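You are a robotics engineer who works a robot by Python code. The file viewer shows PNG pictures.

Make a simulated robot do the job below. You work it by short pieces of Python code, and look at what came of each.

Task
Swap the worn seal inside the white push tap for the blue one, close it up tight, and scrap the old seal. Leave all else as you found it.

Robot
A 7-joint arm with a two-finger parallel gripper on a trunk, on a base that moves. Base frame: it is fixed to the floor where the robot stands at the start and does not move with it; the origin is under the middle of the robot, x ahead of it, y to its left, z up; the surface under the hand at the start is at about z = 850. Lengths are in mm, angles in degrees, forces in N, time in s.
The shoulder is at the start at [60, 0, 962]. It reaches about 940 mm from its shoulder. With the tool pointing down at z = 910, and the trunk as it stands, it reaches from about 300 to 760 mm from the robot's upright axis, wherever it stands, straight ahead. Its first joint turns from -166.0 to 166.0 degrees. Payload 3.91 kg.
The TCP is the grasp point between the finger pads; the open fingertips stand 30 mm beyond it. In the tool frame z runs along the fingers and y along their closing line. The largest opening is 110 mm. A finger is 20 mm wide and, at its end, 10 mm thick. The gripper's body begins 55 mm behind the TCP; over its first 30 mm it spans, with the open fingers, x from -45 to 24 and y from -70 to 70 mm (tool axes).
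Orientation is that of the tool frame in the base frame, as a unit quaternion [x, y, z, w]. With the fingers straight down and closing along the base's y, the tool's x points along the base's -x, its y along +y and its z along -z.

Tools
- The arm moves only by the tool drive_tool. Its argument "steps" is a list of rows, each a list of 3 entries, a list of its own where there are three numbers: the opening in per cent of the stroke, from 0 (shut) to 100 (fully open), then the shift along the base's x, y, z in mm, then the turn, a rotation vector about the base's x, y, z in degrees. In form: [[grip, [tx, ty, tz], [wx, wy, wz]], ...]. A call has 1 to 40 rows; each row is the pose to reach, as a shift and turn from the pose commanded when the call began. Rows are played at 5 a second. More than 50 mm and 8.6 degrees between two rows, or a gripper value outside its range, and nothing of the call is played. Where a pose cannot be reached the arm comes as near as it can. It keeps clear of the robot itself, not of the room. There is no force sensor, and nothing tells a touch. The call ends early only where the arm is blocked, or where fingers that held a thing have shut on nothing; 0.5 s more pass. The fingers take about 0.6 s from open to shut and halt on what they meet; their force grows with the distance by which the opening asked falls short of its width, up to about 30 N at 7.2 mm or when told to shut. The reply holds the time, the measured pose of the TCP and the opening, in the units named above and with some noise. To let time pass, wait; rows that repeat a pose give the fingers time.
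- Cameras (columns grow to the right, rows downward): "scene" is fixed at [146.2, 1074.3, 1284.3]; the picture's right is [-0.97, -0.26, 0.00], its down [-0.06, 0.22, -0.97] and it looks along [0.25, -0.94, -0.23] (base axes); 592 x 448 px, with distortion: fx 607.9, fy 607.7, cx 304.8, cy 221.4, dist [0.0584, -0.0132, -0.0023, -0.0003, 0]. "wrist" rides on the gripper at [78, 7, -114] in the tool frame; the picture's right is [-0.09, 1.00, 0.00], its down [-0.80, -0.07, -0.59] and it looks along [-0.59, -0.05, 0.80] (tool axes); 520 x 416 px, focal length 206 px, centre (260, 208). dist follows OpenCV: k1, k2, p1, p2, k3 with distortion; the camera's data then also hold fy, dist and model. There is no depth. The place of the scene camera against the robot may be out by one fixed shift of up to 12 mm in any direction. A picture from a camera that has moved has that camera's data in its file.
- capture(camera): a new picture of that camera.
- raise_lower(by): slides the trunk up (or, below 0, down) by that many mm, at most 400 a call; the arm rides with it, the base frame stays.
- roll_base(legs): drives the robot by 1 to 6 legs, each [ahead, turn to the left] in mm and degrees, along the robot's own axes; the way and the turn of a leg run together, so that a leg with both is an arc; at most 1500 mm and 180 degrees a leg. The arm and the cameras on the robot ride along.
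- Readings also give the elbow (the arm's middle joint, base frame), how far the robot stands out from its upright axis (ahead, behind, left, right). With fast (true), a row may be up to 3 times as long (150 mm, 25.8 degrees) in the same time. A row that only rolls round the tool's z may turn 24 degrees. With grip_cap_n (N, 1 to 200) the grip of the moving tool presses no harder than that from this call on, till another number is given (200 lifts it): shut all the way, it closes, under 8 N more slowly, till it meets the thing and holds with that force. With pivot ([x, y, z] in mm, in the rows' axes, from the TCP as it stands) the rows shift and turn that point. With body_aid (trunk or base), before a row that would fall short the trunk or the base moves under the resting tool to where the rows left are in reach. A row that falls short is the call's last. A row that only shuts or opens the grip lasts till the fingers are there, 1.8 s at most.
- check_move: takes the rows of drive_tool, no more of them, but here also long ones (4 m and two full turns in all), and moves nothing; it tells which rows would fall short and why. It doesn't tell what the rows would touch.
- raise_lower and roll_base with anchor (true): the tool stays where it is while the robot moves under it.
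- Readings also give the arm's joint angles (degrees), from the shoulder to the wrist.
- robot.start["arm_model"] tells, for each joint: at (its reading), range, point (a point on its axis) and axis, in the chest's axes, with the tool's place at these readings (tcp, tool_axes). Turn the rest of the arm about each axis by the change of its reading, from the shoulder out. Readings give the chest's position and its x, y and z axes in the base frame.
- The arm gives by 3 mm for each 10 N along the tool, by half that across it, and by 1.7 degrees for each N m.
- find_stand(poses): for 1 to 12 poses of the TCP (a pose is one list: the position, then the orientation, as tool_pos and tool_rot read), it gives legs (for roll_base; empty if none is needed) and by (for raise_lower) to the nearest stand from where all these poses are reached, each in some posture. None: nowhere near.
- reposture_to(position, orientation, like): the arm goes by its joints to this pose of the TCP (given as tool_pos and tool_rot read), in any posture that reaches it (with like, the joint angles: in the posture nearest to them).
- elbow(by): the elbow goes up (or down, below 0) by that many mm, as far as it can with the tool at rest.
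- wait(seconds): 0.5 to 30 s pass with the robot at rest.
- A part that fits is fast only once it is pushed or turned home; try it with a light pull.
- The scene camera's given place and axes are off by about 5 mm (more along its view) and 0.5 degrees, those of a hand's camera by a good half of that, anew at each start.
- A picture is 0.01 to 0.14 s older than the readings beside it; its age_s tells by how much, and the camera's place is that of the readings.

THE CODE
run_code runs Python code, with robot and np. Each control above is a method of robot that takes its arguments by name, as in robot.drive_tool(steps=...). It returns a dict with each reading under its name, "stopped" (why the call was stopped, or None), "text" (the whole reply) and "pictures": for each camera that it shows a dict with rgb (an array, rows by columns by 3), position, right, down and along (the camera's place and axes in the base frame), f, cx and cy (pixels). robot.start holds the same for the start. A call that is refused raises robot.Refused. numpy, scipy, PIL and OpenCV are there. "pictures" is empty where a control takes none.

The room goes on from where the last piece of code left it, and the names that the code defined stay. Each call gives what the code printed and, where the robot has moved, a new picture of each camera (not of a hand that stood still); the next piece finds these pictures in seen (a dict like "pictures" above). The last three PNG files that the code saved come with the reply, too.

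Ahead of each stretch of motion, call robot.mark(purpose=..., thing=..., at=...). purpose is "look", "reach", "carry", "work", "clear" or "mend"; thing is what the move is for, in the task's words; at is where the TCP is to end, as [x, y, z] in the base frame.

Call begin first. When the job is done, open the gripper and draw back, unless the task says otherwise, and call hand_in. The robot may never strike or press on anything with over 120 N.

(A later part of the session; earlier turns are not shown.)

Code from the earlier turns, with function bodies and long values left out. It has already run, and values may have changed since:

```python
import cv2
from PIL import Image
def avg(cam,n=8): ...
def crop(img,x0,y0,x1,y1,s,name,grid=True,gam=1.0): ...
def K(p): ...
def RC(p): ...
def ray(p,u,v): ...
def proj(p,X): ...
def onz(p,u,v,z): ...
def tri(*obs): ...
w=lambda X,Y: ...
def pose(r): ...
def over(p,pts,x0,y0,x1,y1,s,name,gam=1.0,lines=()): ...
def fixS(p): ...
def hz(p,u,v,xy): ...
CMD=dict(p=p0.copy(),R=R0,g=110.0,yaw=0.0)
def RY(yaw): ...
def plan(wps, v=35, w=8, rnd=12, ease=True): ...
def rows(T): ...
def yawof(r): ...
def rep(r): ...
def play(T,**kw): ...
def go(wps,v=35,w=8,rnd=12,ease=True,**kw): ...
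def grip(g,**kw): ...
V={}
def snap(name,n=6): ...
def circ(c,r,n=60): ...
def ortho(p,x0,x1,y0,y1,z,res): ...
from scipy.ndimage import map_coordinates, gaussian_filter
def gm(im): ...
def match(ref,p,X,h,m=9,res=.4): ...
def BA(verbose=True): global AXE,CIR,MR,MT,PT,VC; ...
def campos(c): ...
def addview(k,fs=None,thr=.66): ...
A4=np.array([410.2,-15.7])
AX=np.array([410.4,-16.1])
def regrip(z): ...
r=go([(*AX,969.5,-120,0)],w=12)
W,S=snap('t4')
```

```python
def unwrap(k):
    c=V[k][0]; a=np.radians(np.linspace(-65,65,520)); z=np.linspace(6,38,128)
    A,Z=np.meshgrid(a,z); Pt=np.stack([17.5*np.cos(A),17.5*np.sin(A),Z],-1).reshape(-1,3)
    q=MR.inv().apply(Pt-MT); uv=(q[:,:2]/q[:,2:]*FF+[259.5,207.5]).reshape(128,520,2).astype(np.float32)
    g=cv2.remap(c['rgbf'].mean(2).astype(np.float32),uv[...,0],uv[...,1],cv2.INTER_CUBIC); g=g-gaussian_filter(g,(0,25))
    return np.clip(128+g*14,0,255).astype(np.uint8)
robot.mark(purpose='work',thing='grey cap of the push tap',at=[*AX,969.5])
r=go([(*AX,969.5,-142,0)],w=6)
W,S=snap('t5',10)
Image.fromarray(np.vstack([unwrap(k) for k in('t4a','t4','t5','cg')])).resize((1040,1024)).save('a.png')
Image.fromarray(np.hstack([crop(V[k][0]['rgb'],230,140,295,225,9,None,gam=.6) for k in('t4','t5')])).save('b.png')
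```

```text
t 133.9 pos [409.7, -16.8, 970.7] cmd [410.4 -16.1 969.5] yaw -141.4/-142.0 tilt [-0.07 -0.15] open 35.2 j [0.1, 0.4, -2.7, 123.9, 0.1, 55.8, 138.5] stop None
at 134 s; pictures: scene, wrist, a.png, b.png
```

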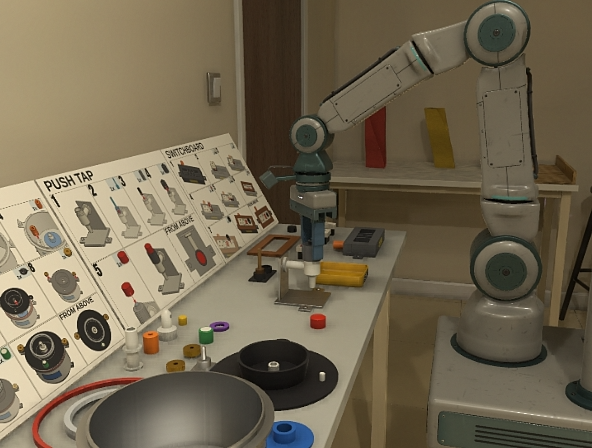

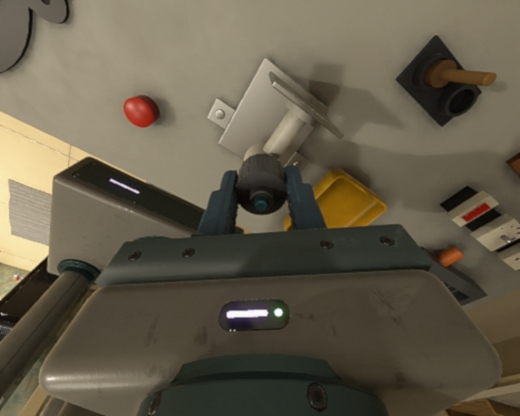

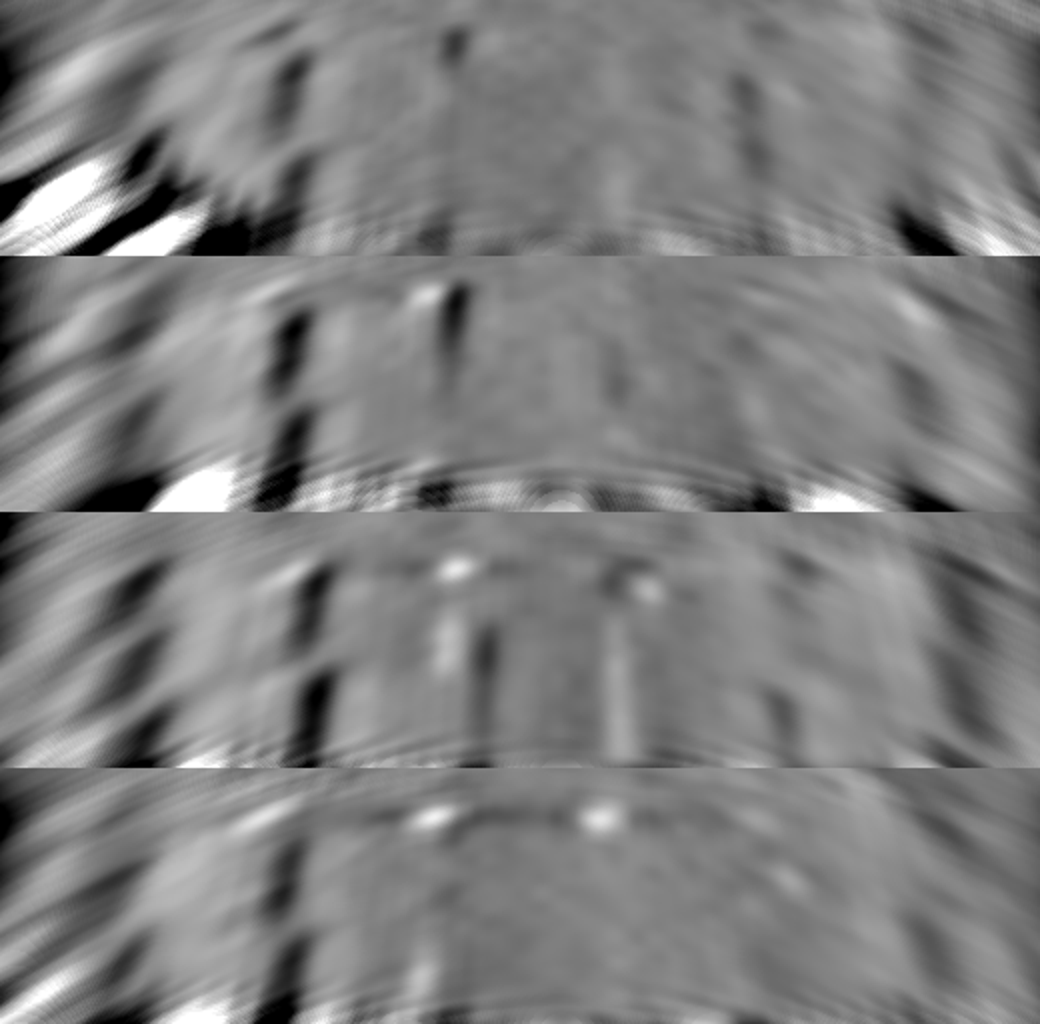

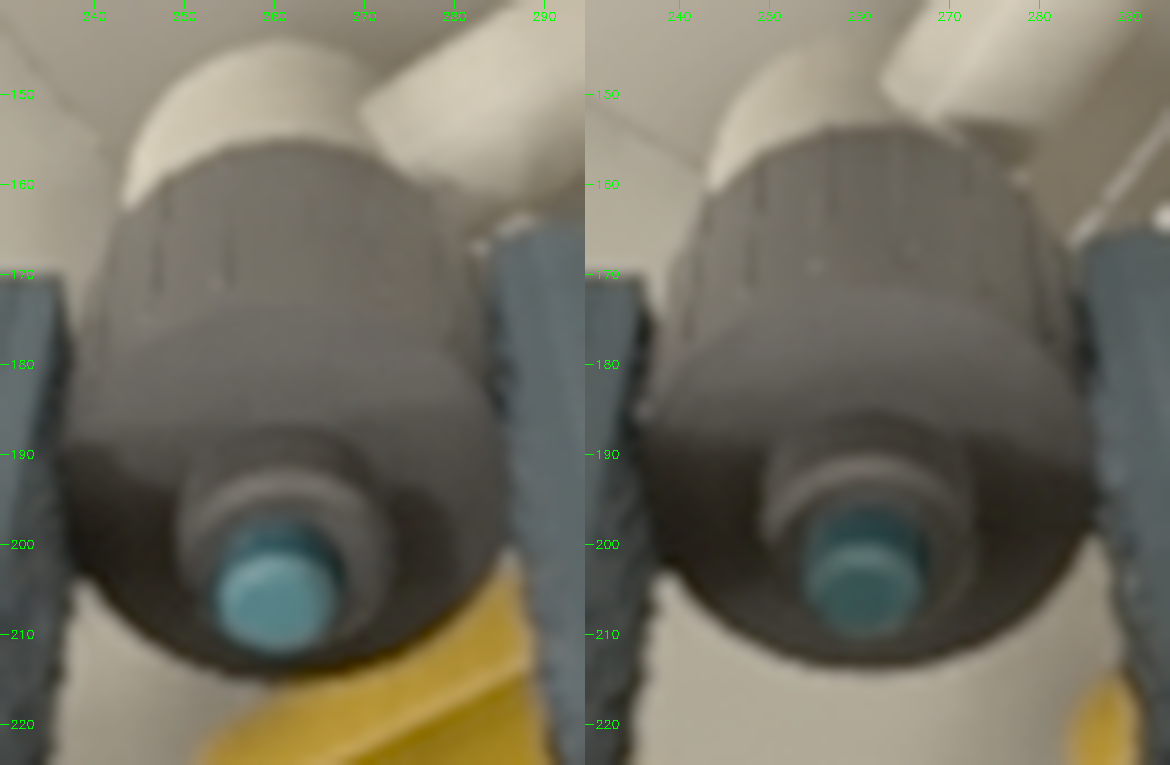

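```python
robot.mark(purpose='work',thing='grey cap of the push tap',at=[*AX,969.5])
r=go([(*AX,969.5,-152,0)],w=5)
W,S=snap('t6',10)
Image.fromarray(np.vstack([unwrap(k) for k in('t4','t5','t6','cg')])).resize((1040,1024)).save('a.png')
Image.fromarray(np.hstack([crop(V[k][0]['rgb'],230,140,295,225,7,None,gam=.6) for k in('t5','t6','cg')])).save('b.png')
Image.fromarray(np.hstack([crop(V[k][1]['rgb'],290,220,335,285,12,None,gam=.8) for k in('cg','t6')])).save('c.png')
```

```text
t 134.9 pos [410.2, -16.4, 970.6] cmd [410.4 -16.1 969.5] yaw -151.2/-152.0 tilt [ 0.03 -0.11] open 34.6 j [0.0, 0.4, -2.7, 123.9, 0.1, 55.8, 148.4] stop None
at 135 s; pictures: scene, wrist, a.png, b.png, c.png
```

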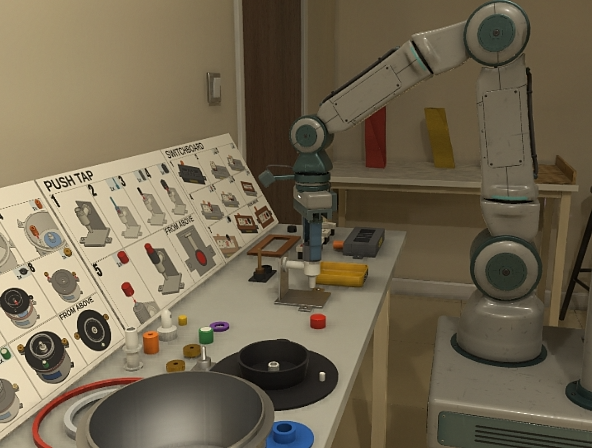

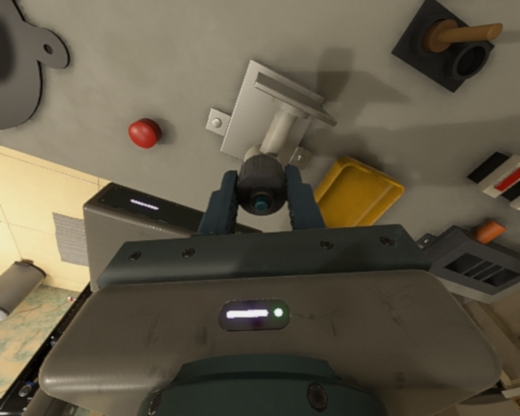

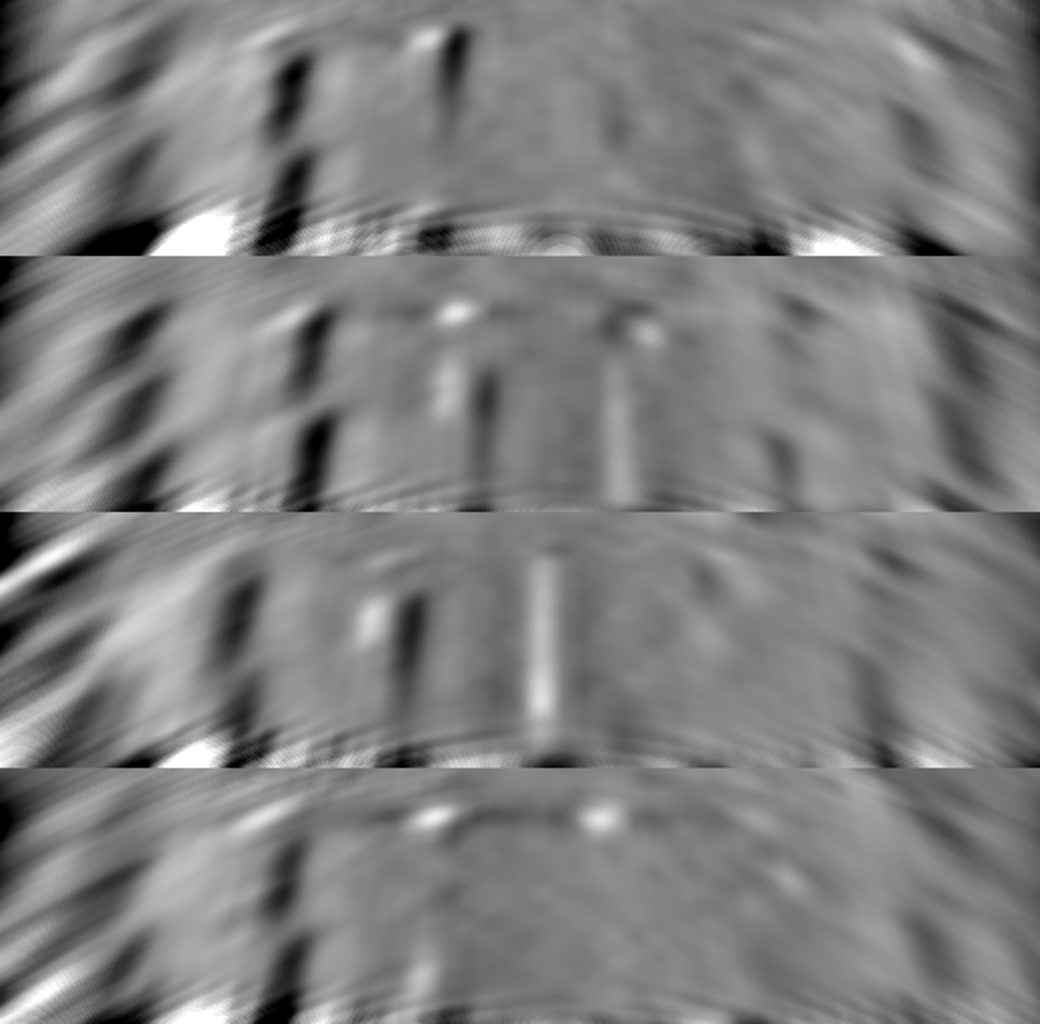

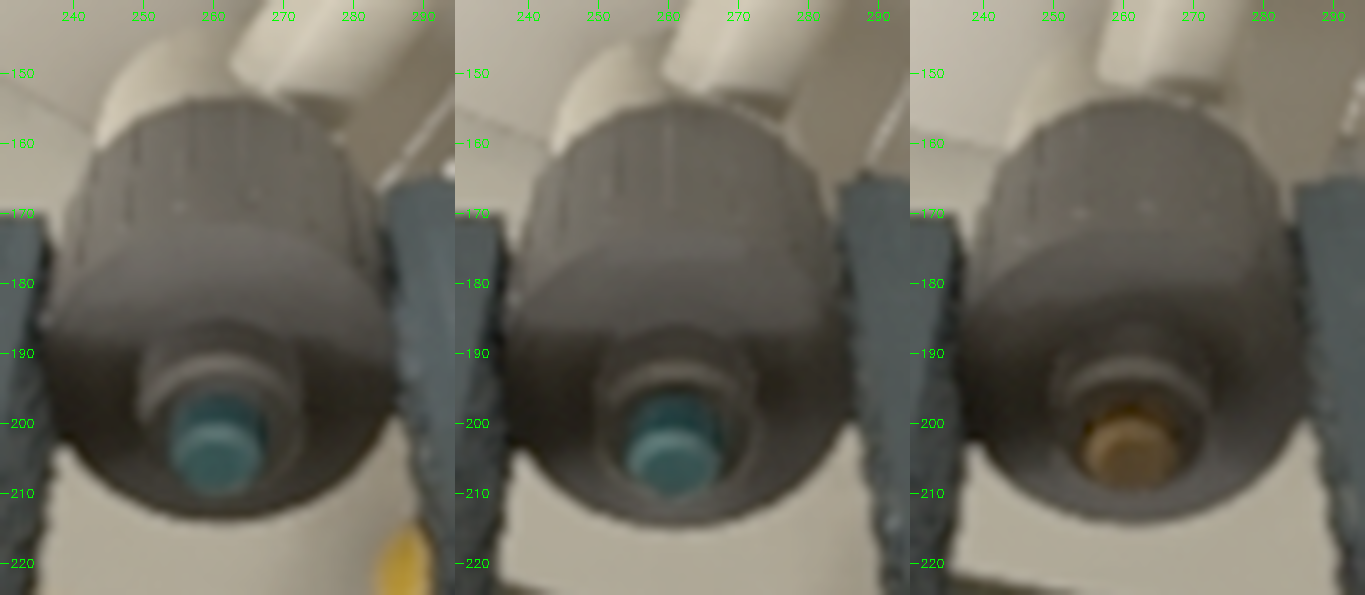

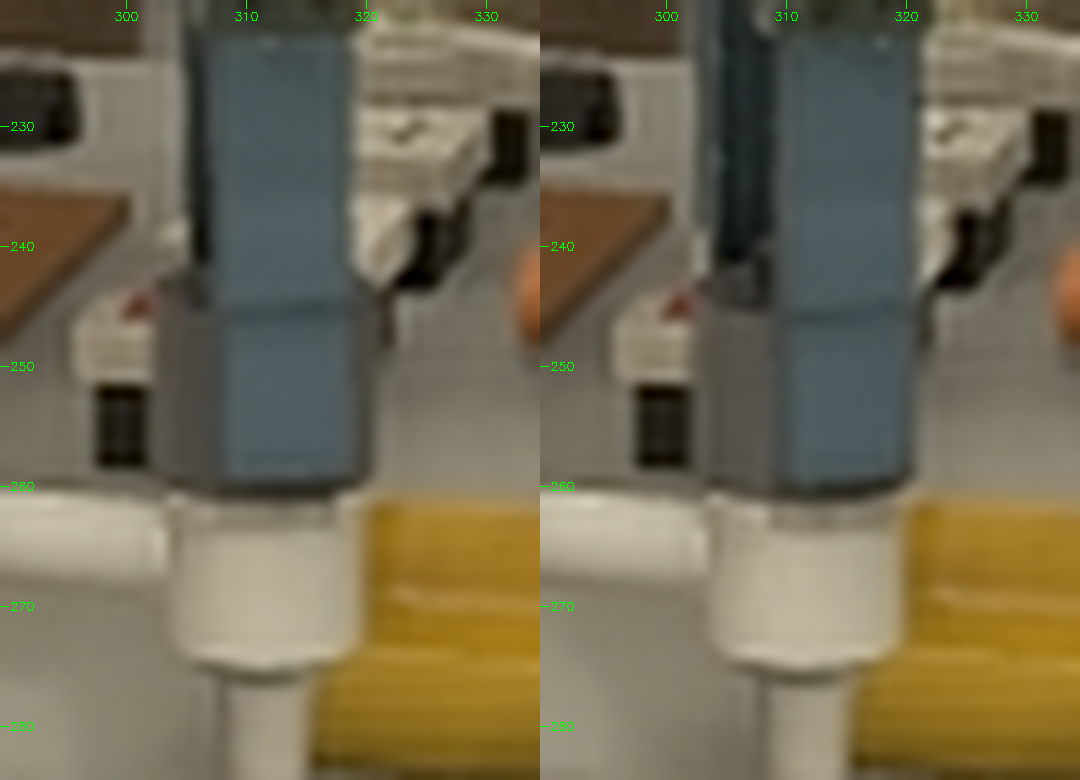

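```python
def redc(c,X):
    u,v=proj(c,X)[0]; x0,y0=int(u-40),max(0,int(v-40)); im=c['rgbf'][y0:y0+80,x0:x0+80]
    m=(im[...,0]>1.55*im[...,1]); m=cv2.morphologyEx(m.astype(np.uint8),cv2.MORPH_CLOSE,np.ones((5,5),np.uint8)); yy,xx=np.nonzero(m); return xx.mean()+x0,yy.mean()+y0
ob=[(VC[k],*redc(VC[k],[370,103,858])) for k in('h2','cg','cu','cu2','cu6','sh','cdown','nh','ch')]
B,e=tri(*ob);print(B,e)
B2=B[:2]; assert np.linalg.norm(B2-[370,103])<3
robot.mark(purpose='clear',thing='grey cap of the push tap',at=[*AX,1020])
play([[*AX,970.5,-152,48]])
robot.mark(purpose='reach',thing='red button of the push tap',at=[*B2,883])
go([(*AX,1026,-152,48),(375,90,1015,-152,45),(*B2,950,-152,43),(*B2,883,-152,43)],v=30,rnd=12)
W,S=snap('bpre');addview('bpre');print(campos(W))
def incam(c):
    M=(c['tR']*MR).as_matrix(); return dict(c,position=c['tp']+c['tR'].apply(MT),right=M[:,0],down=M[:,1],along=M[:,2],f=FF,cx=259.5,cy=207.5)
c=incam(W)
L=[c['tp']+c['tR'].apply(circ([0,0,z],13.7)) for z in(18.3,33)]
over(c,[],220,140,305,225,10,'b.png',.7,L)
Image.fromarray(np.hstack([crop(V[k][1]['rgb'],290,220,335,285,12,None,gam=.8) for k in('bup','bpre')])).save('c.png')
```

```text
[369.65 103.81 857.87] [0.25, 0.5, 0.82, 0.56, 0.51, 0.4, 0.79, 0.37, 0.23]
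t 135.7 pos [408.8, -16.4, 970.9] cmd [410.4 -16.1 970.5] yaw -152.0/-152.0 tilt [ 0.03 -0.11] open 47.3 j [0.0, 0.3, -2.7, 123.9, 0.1, 55.9, 149.1] stop None
t 138.5 pos [370.4, 103.9, 883.3] cmd [369.65 103.81 883.  ] yaw -151.9/-152.0 tilt [-0.03  0.11] open 44.9 j [-9.3, 5.9, 9.6, 135.1, -1.6, 39.1, 171.9] stop None
bpre [('tab', [0.0, -1.8], 0.36), ('dtab', [0.6, -0.3], 0.75), ('pc', [0.0, -0.3], 0.64)]
[369.98 102.76 883.2 ]
at 139 s; pictures: scene, wrist, b.png, c.png
```

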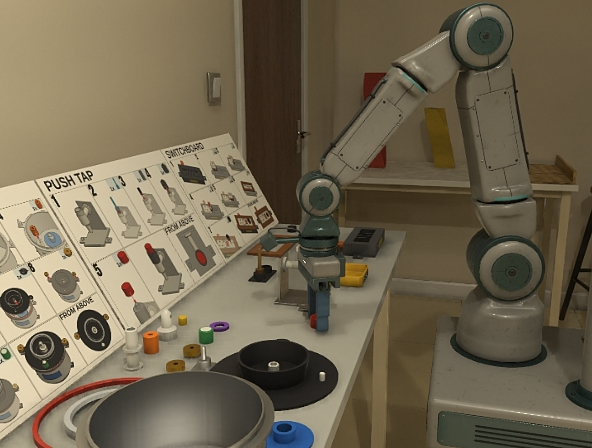

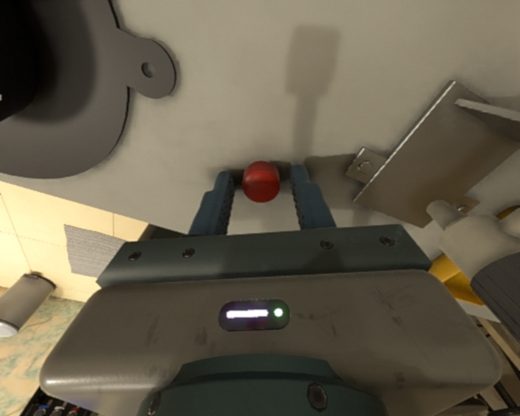

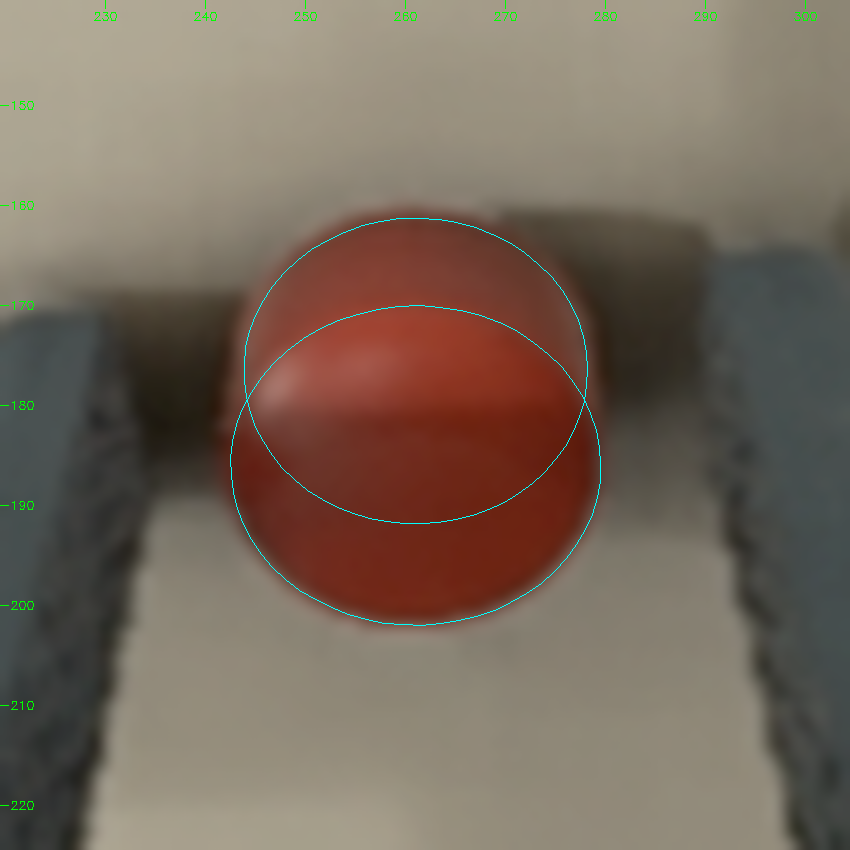

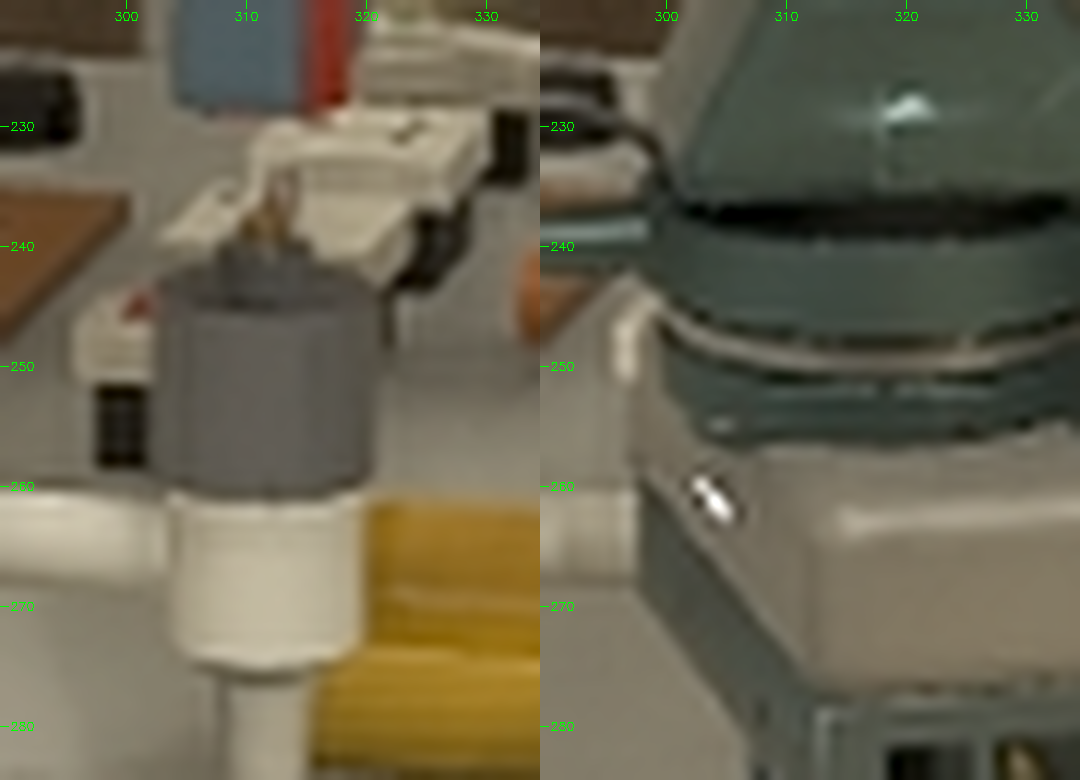

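```python
grip(0)
W,S=snap('bg2')
robot.mark(purpose='carry',thing='red button of the push tap',at=[*AX,1014])
go([(*B2,950,-150,0),(375,90,1028,-150,0),(*AX,1030,-150,0),(*AX,1014,-150,0)],v=30,rnd=12)
W,S=snap('bh');addview('bh');addview('t6');BA(False);c=VC['bh'];print(c['tp'],VC['t6']['tp'])
L=[circ([*AXE,963],17.5),circ([*AXE,c['tp'][2]-33],14),circ([*AXE,c['tp'][2]-18.3],14)]
over(c,[],220,125,305,215,10,'b.png',.7,L)
crop(S['rgb'],290,215,335,280,14,'c.png',gam=.8)
```

```text
t 139.3 pos [370.4, 103.9, 883.3] cmd [369.65 103.81 883.  ] yaw -151.9/-152.0 tilt [-0.03  0.11] open 26.8 j [-9.3, 5.9, 9.6, 135.1, -1.6, 39.1, 171.9] stop None
t 141.9 pos [411.4, -16.2, 1014.9] cmd [ 410.4  -16.1 1014. ] yaw -150.2/-150.0 tilt [0.33 0.09] open 26.8 j [0.7, -2.2, -2.2, 118.9, -0.3, 63.6, 147.5] stop None
bh [('tab', [0.9, 1.5], 0.79), ('dtab', [0.9, 0.9], 0.76), ('stab', [0.3, -0.6], 0.59), ('hc1', [0.9, -0.3], 0.84), ('hc2', [0.9, 1.8], 0.78), ('sw', [0.9, -0.3], 0.85), ('fr', [1.8, 0.9], 0.78), ('pc', [1.2, 1.5], 0.82)]
t6 [('tab', [-0.3, 0.0], 0.71), ('dtab', [0.0, -0.9], 0.72), ('hc1', [-0.9, -1.2], 0.81), ('hc2', [-1.2, 0.9], 0.73), ('pc', [0.0, 0.0], 0.82)]
rms 0.4716049218802159 mount [ 1.06  0.29  0.09 -0.31 -0.49  0.05 -0.16] axis [410.45 -16.32] sd [0.36 0.24 2.49 0.06 0.07 0.08 0.33 0.23 0.22]
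[ 412.32  -18.27 1014.4 ] [410.88 -16.37 970.25]
at 142 s; pictures: scene, wrist, b.png, c.png
```

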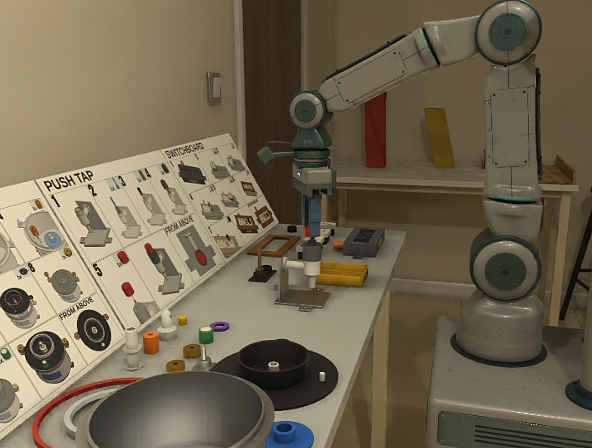

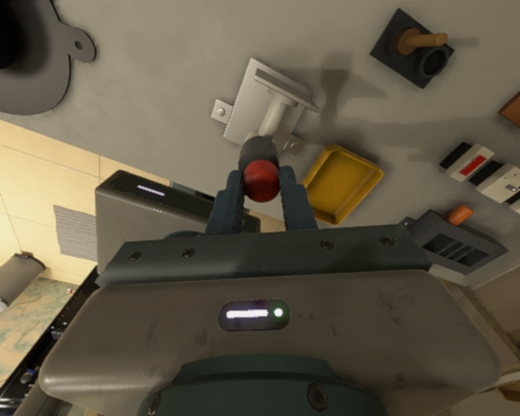

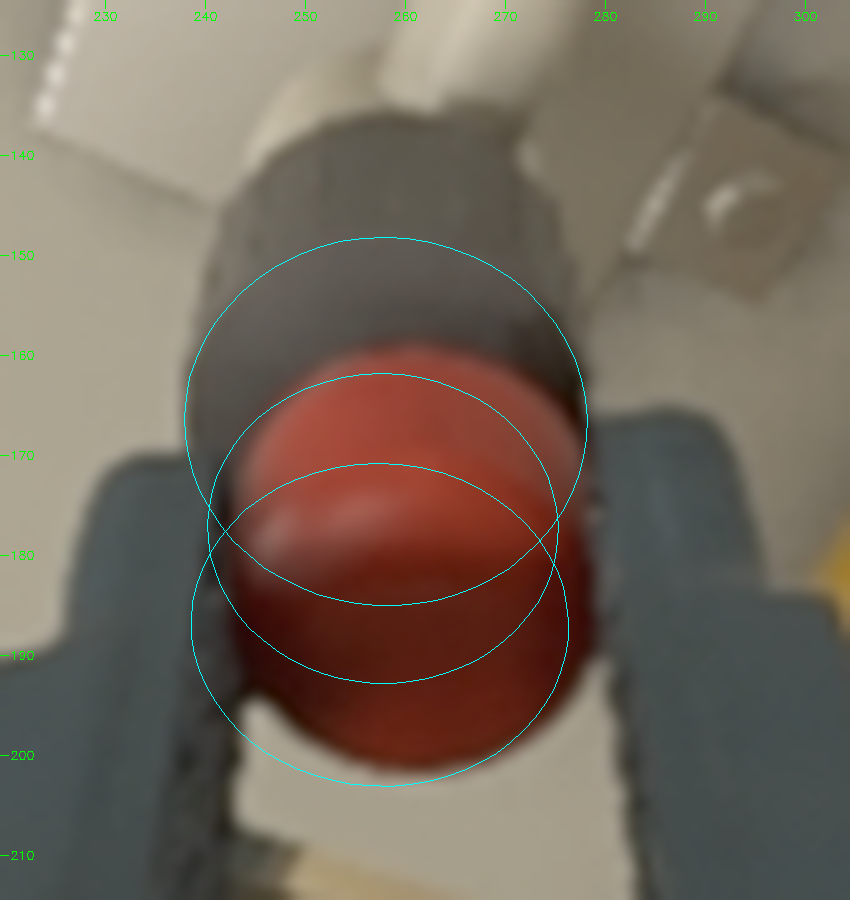

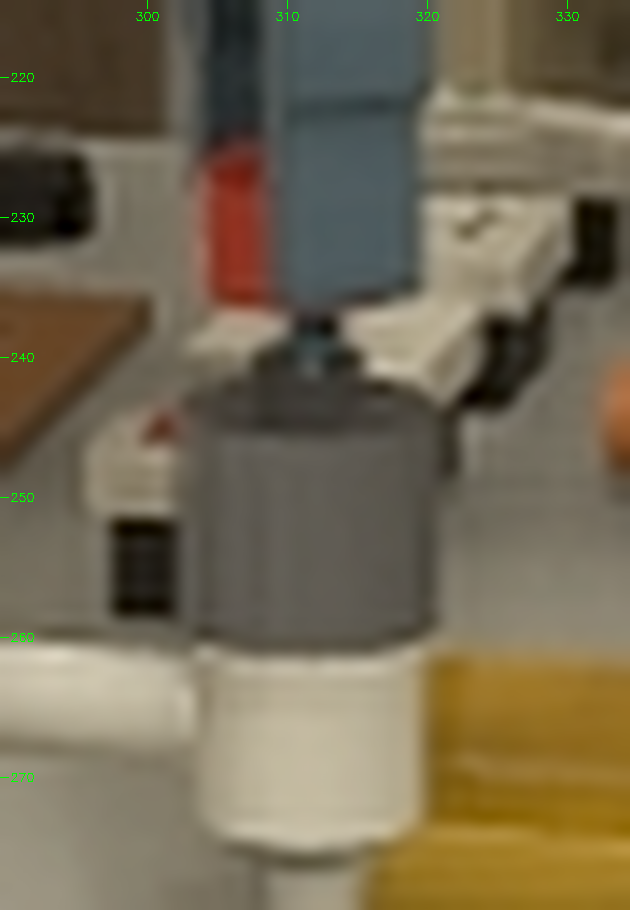

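```python
def boff(k):
    c=VC[k]; z=c['tp'][2]
    Q=np.vstack([proj(c,circ([*AXE,z-33],14)),proj(c,circ([*AXE,z-18.3],14))]); m=cv2.moments(cv2.convexHull(Q.astype(np.float32))); e=np.array([m['m10'],m['m01']])/m['m00']
    o=redc(c,[*AXE,z-25]); return (onz(c,*o,z-25)-onz(c,*e,z-25))[:2]
print(boff('bh'),boff('bg'))
A5=AX-0.75*boff('bh')
robot.mark(purpose='carry',thing='red button of the push tap',at=[*A5,1009])
play([[*A5,1011.5,-150,0],[*A5,1009,-150,0]])
W,S=snap('bh2');addview('bh2');BA(False);c=VC['bh2'];print(c['tp'],boff('bh2'))
L=[circ([*AXE,963],17.5),circ([*AXE,c['tp'][2]-33],14),circ([*AXE,c['tp'][2]-18.3],14)]
over(c,[],220,125,305,215,10,'b.png',.7,L)
crop(S['rgb'],290,215,335,280,14,'c.png',gam=.8)
```

```text
[ 3.33 -1.31] [-1.43  0.44]
t 142.7 pos [408.2, -16.6, 1008.1] cmd [ 407.9   -15.12 1009.  ] yaw -150.1/-150.0 tilt [0.19 0.17] open 26.8 j [0.5, -2.4, -2.0, 120.0, -0.3, 62.7, 147.8] stop None
bh2 [('tab', [-0.3, 0.3], 0.76), ('dtab', [-0.6, -0.9], 0.75), ('stab', [0.3, -0.3], 0.57), ('hc1', [0.0, -0.3], 0.83), ('hc2', [-0.6, 1.5], 0.76), ('sw', [0.3, 0.0], 0.79), ('fr', [-3.6, 0.6], 0.6), ('pc', [0.0, 0.0], 0.83)]
rms 0.47110571778653615 mount [ 1.04  0.31  0.08 -0.3  -0.5   0.05 -0.15] axis [410.43 -16.32] sd [0.35 0.23 2.49 0.06 0.07 0.08 0.33 0.22 0.22]
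[ 408.93  -16.29 1008.64] [0.2  0.76]
at 143 s; pictures: scene, wrist, b.png, c.png
```

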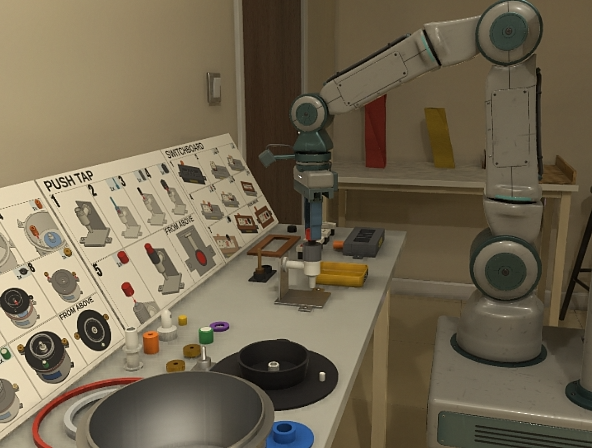

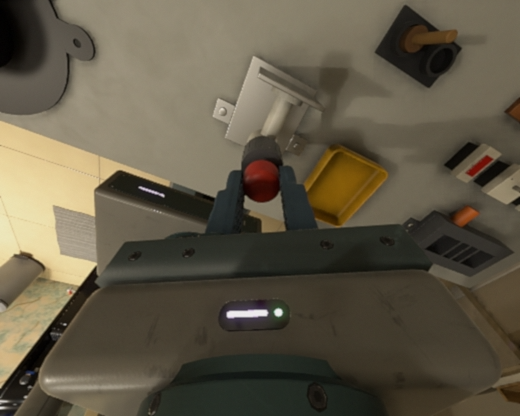

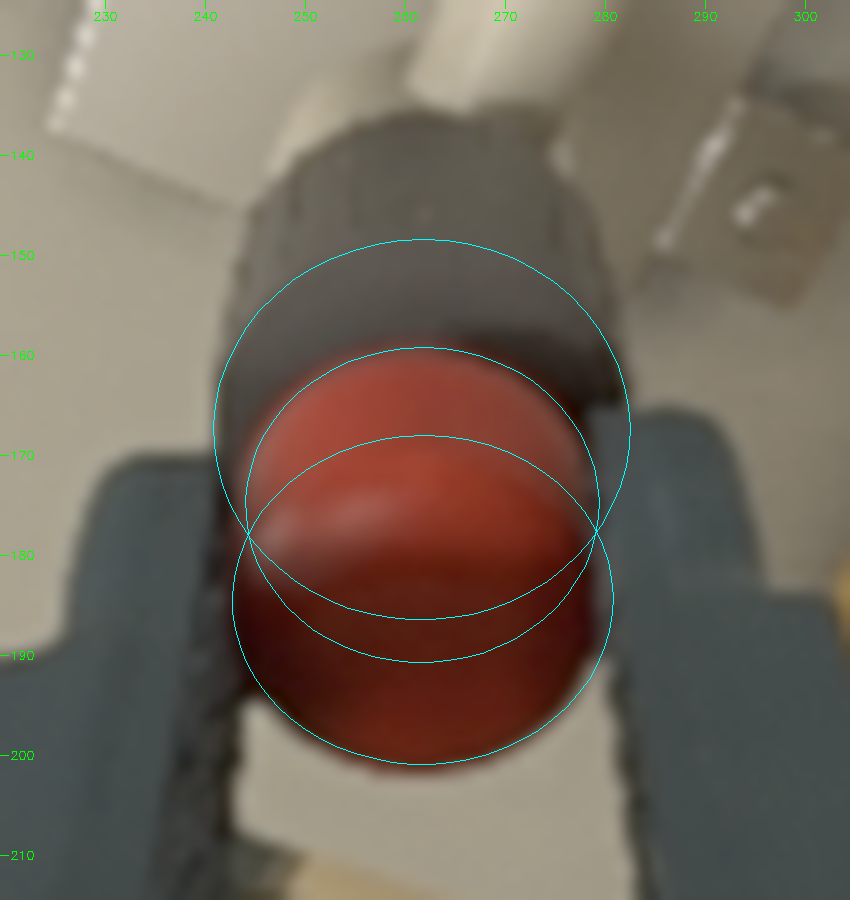

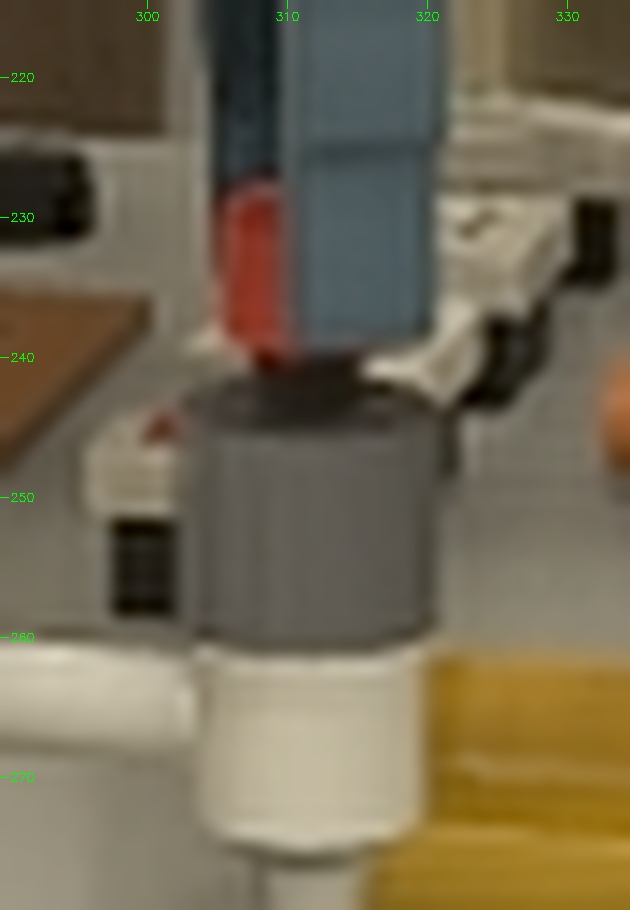

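```python
A5=np.array([408.2,-15.8])
robot.mark(purpose='work',thing='red button of the push tap',at=[*A5,998])
play([[*A5,z,-150,0] for z in(1006.5,1004,1001.5,999,996.5,994,992)])
W,S=snap('bp');addview('bp');BA(False);c=VC['bp'];print(c['tp'],boff('bp'),campos(W))
L=[circ([*AXE,963],17.5),circ([*AXE,964.8],14),circ([*AXE,979.6],14)]
Image.fromarray(np.hstack([over(VC[k],[],225,130,300,215,8,None,.7,L) for k in('bg','bp')])).save('b.png')
Image.fromarray(np.hstack([crop(V[k][1]['rgb'],290,215,335,280,13,None,gam=.8) for k in('h1','bp')])).save('c.png')
```

```text
t 144.2 pos [409.5, -17.2, 998.0] cmd [408.2 -15.8 992. ] yaw -150.2/-150.0 tilt [0.11 0.03] open 26.8 j [0.5, -1.6, -2.0, 121.1, -0.2, 60.5, 147.8] stop None
bp [('tab', [-1.2, 0.3], 0.75), ('dtab', [-1.2, -0.3], 0.74), ('stab', [-1.5, -0.3], 0.53), ('hc1', [-1.2, -0.3], 0.84), ('hc2', [-1.8, 1.2], 0.77), ('sw', [-1.2, 0.0], 0.71), ('pc', [-0.9, 0.6], 0.85)]
rms 0.47372112802818417 mount [ 1.08  0.37  0.11 -0.3  -0.51  0.04 -0.17] axis [410.38 -16.32] sd [0.35 0.23 2.49 0.06 0.07 0.08 0.33 0.22 0.22]
[410.23 -16.34 998.39] [1.31 0.7 ] [409.75 -15.81 998.8 ]
at 144 s; pictures: scene, wrist, b.png, c.png
```

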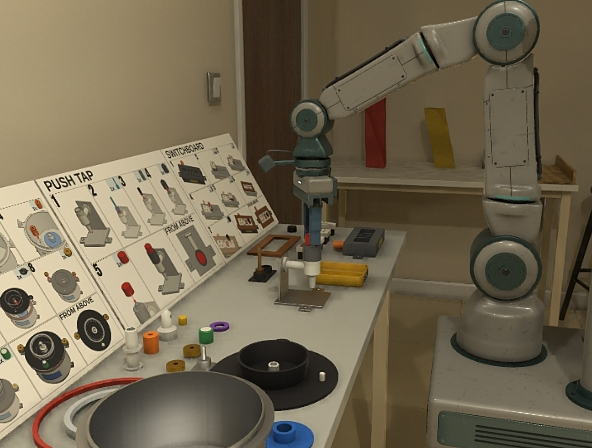

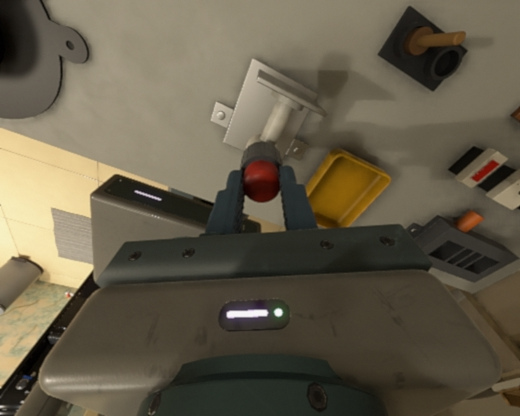

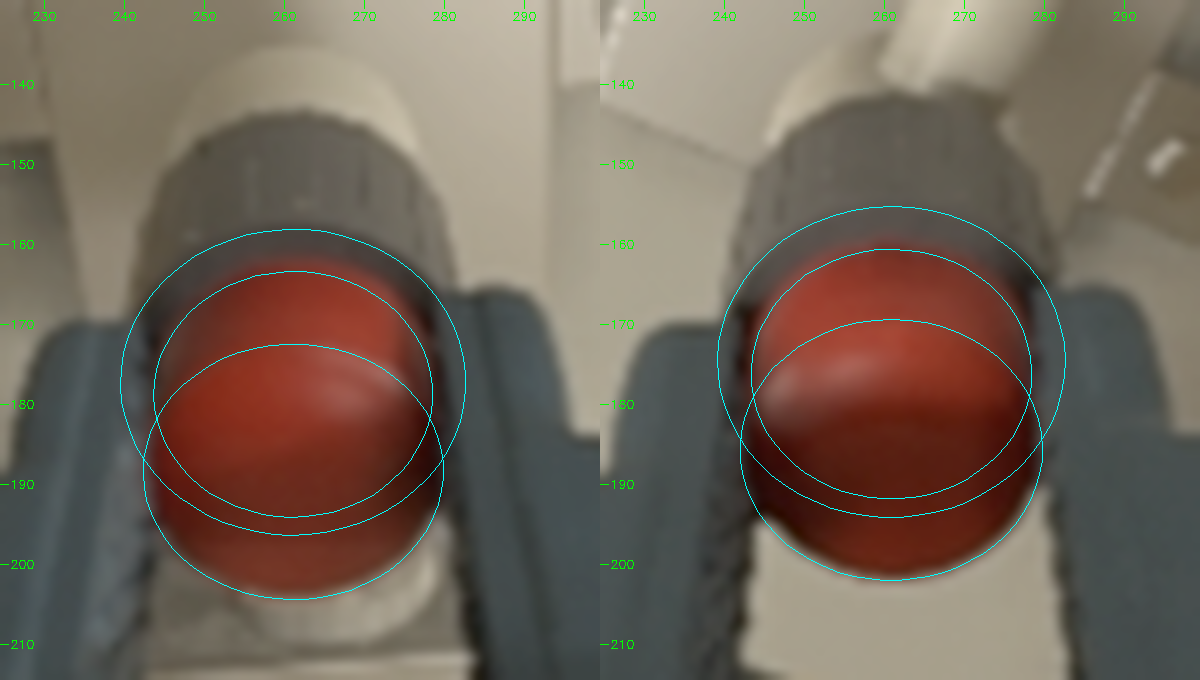

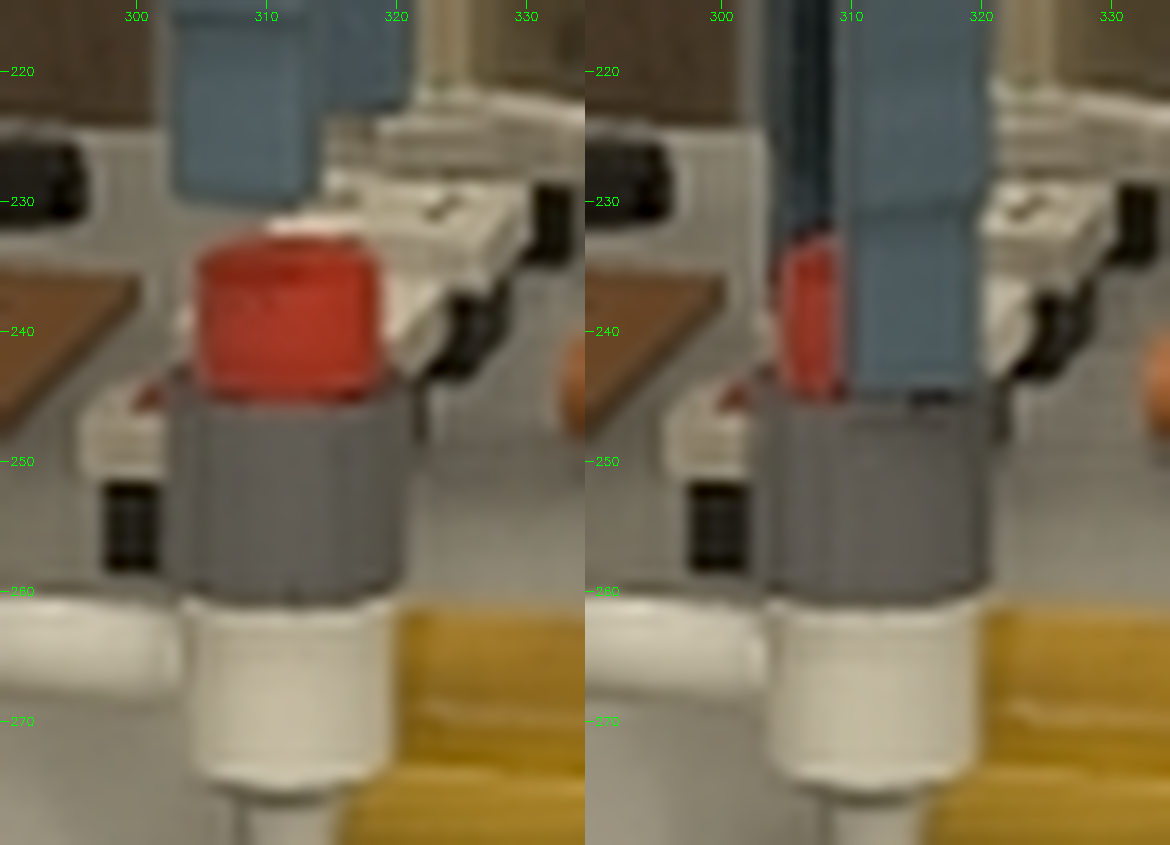

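```python
A6=np.array([409.6,-16.1])
robot.mark(purpose='work',thing='red button of the push tap',at=[*A6,999.8])
play([[*A6,997,-150,0],[*A6,999.8,-150,0]])
W,S=snap('bq',8);addview('bq');BA(False);print(VC['bp']['tp'],VC['bq']['tp'],campos(W))
def shift(a,b,box):
    x0,y0,x1,y1=box; A=a['rgbf'][y0:y1,x0:x1].mean(2).astype(np.float32);B=b['rgbf'][y0:y1,x0:x1].mean(2).astype(np.float32)
    return cv2.findTransformECC(A,B,np.eye(2,3,dtype=np.float32),cv2.MOTION_TRANSLATION,(3,100,1e-6),None,3)[1][:,2]
print('hand shift px',shift(V['bp'][1],S,(298,150,328,195)))
Image.fromarray(np.hstack([crop(V[k][0]['rgb'],225,130,300,215,8,None,gam=.7) for k in('bp','bq')])).save('b.png')
Image.fromarray(np.hstack([crop(V[k][1]['rgb'],290,215,335,280,13,None,gam=.8) for k in('bp','bq')])).save('c.png')
```

```text
t 144.8 pos [409.6, -17.3, 998.0] cmd [409.6 -16.1 999.8] yaw -150.2/-150.0 tilt [0.19 0.17] open 26.8 j [0.6, -1.6, -2.0, 121.0, -0.2, 60.8, 147.7] stop None
bq [('tab', [0.3, -0.3], 0.76), ('dtab', [0.3, -1.5], 0.75), ('stab', [-0.3, -0.9], 0.54), ('hc1', [0.0, -0.9], 0.84), ('hc2', [-0.6, 0.9], 0.77), ('sw', [0.6, -0.6], 0.7), ('pc', [0.3, 0.0], 0.85)]
rms 0.47159361974580843 mount [ 1.04  0.37  0.11 -0.3  -0.52  0.04 -0.16] axis [410.39 -16.33] sd [0.35 0.23 2.49 0.06 0.06 0.08 0.32 0.22 0.22]
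[410.24 -16.38 998.37] [410.28 -16.57 998.17] [411.34 -16.18 997.71]
hand shift px [-0.27  0.02]
at 145 s; pictures: scene, wrist, b.png, c.png
```

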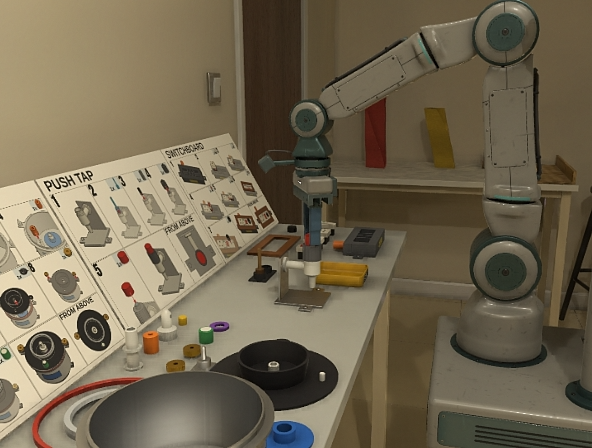

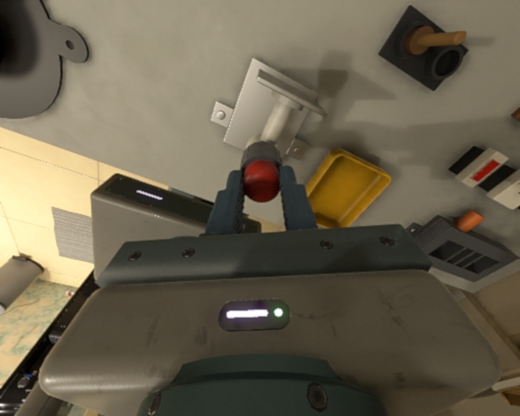

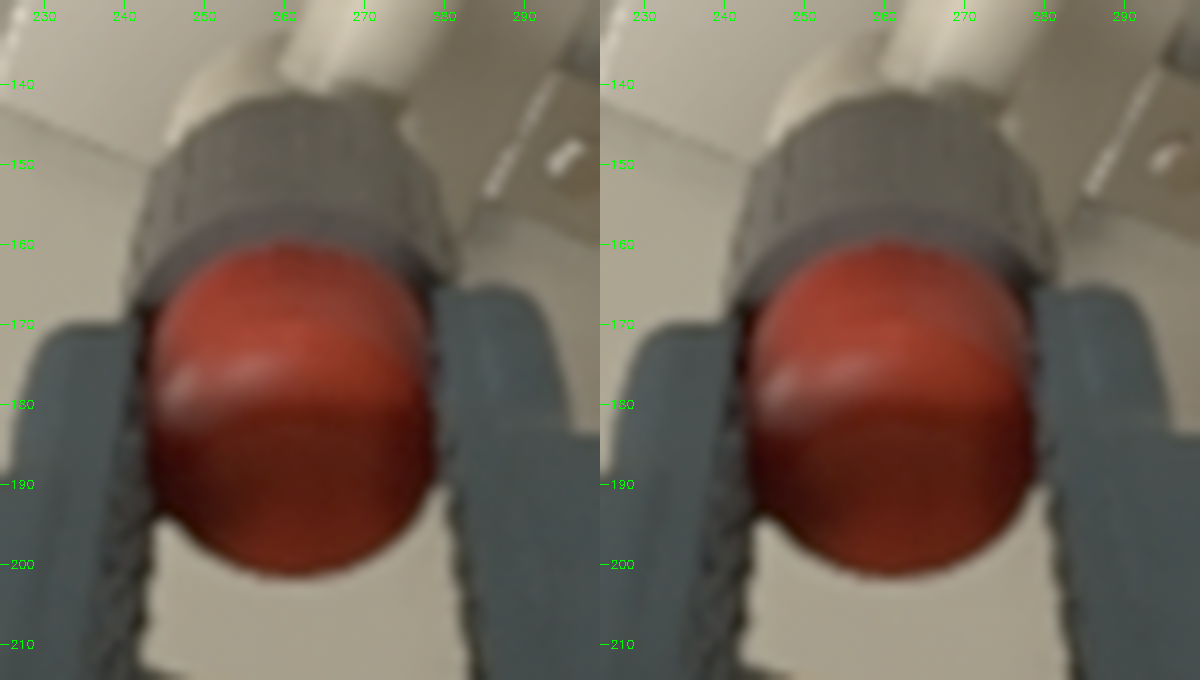

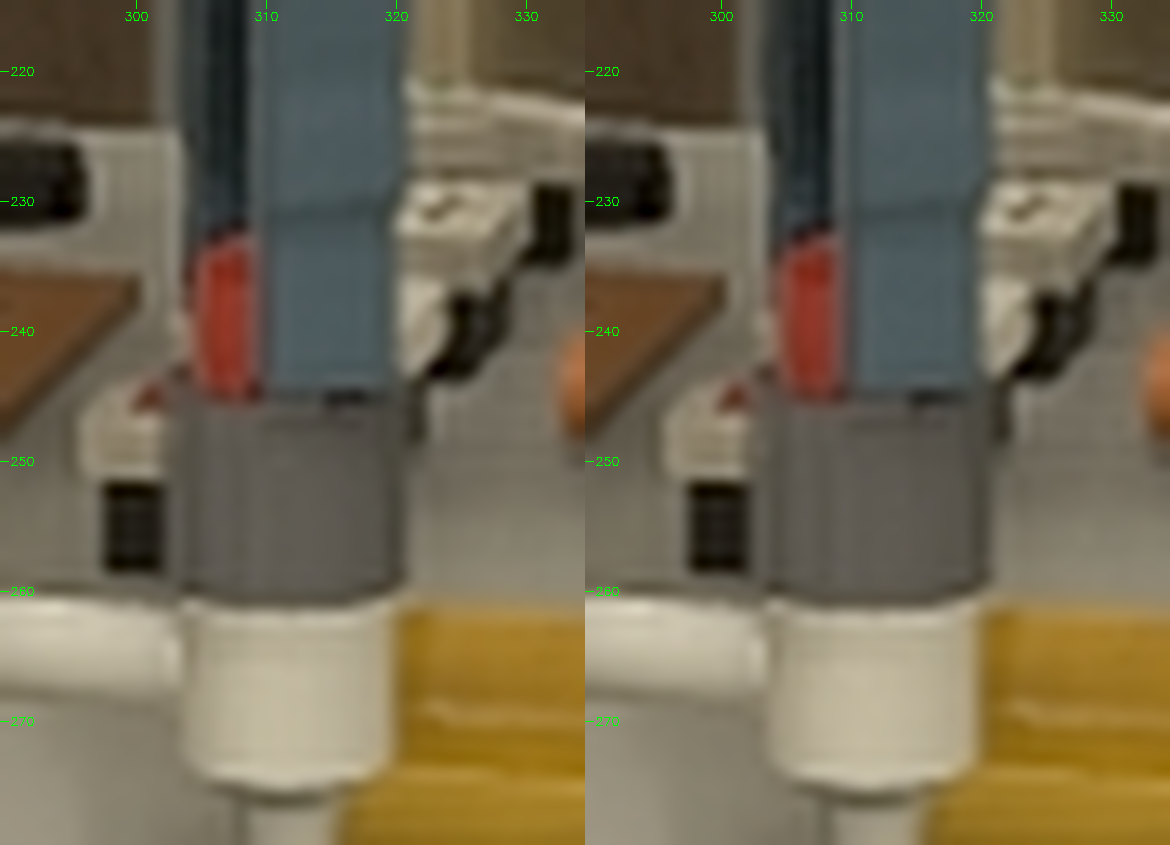

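```python
robot.mark(purpose='clear',thing='red button of the push tap',at=[*A6,1030])
grip(42)
W,S=snap('brel2');print('hand shift px',shift(V['bq'][1],S,(298,150,328,175)))
def wall(p,x,y0,y1,z0,z1,res):
    ys=np.arange(y0,y1,-res);zs=np.arange(z1,z0,-res);Y,Z=np.meshgrid(ys,zs)
    uv=proj(p,np.stack([np.full_like(Y,x),Y,Z],-1).reshape(-1,3)).reshape(len(zs),len(ys),2).astype(np.float32)
    return cv2.remap(p['rgb'],uv[...,0],uv[...,1],cv2.INTER_LANCZOS4)
Image.fromarray(np.vstack([wall(p,x,-95.,-205.,845.,880.,.125) for p,x in((V['start'][1],325.),(VC['bdown'],327.),(VC['start'],327.))])).save('a.png')
crop(V['bdown'][0]['rgb'],0,160,80,280,8,'b.png')
c=VC['sh']
for uv in [(86,69),(174,60),(197,162),(129,167)]: print('tray',onz(c,*uv,872))
```

```text
t 145.5 pos [410.3, -17.4, 999.4] cmd [409.6 -16.1 999.8] yaw -150.2/-150.0 tilt [0.19 0.17] open 42.2 j [0.6, -1.6, -2.0, 120.7, -0.2, 61.0, 147.7] stop None
hand shift px [-0.35 -0.89]
tray [ 325.78 -189.19  872.  ]
tray [327.17 -96.58 872.  ]
tray [ 436.4  -103.82  872.  ]
tray [ 434.84 -196.81  872.  ]
at 145 s; pictures: scene, wrist, a.png, b.png
```

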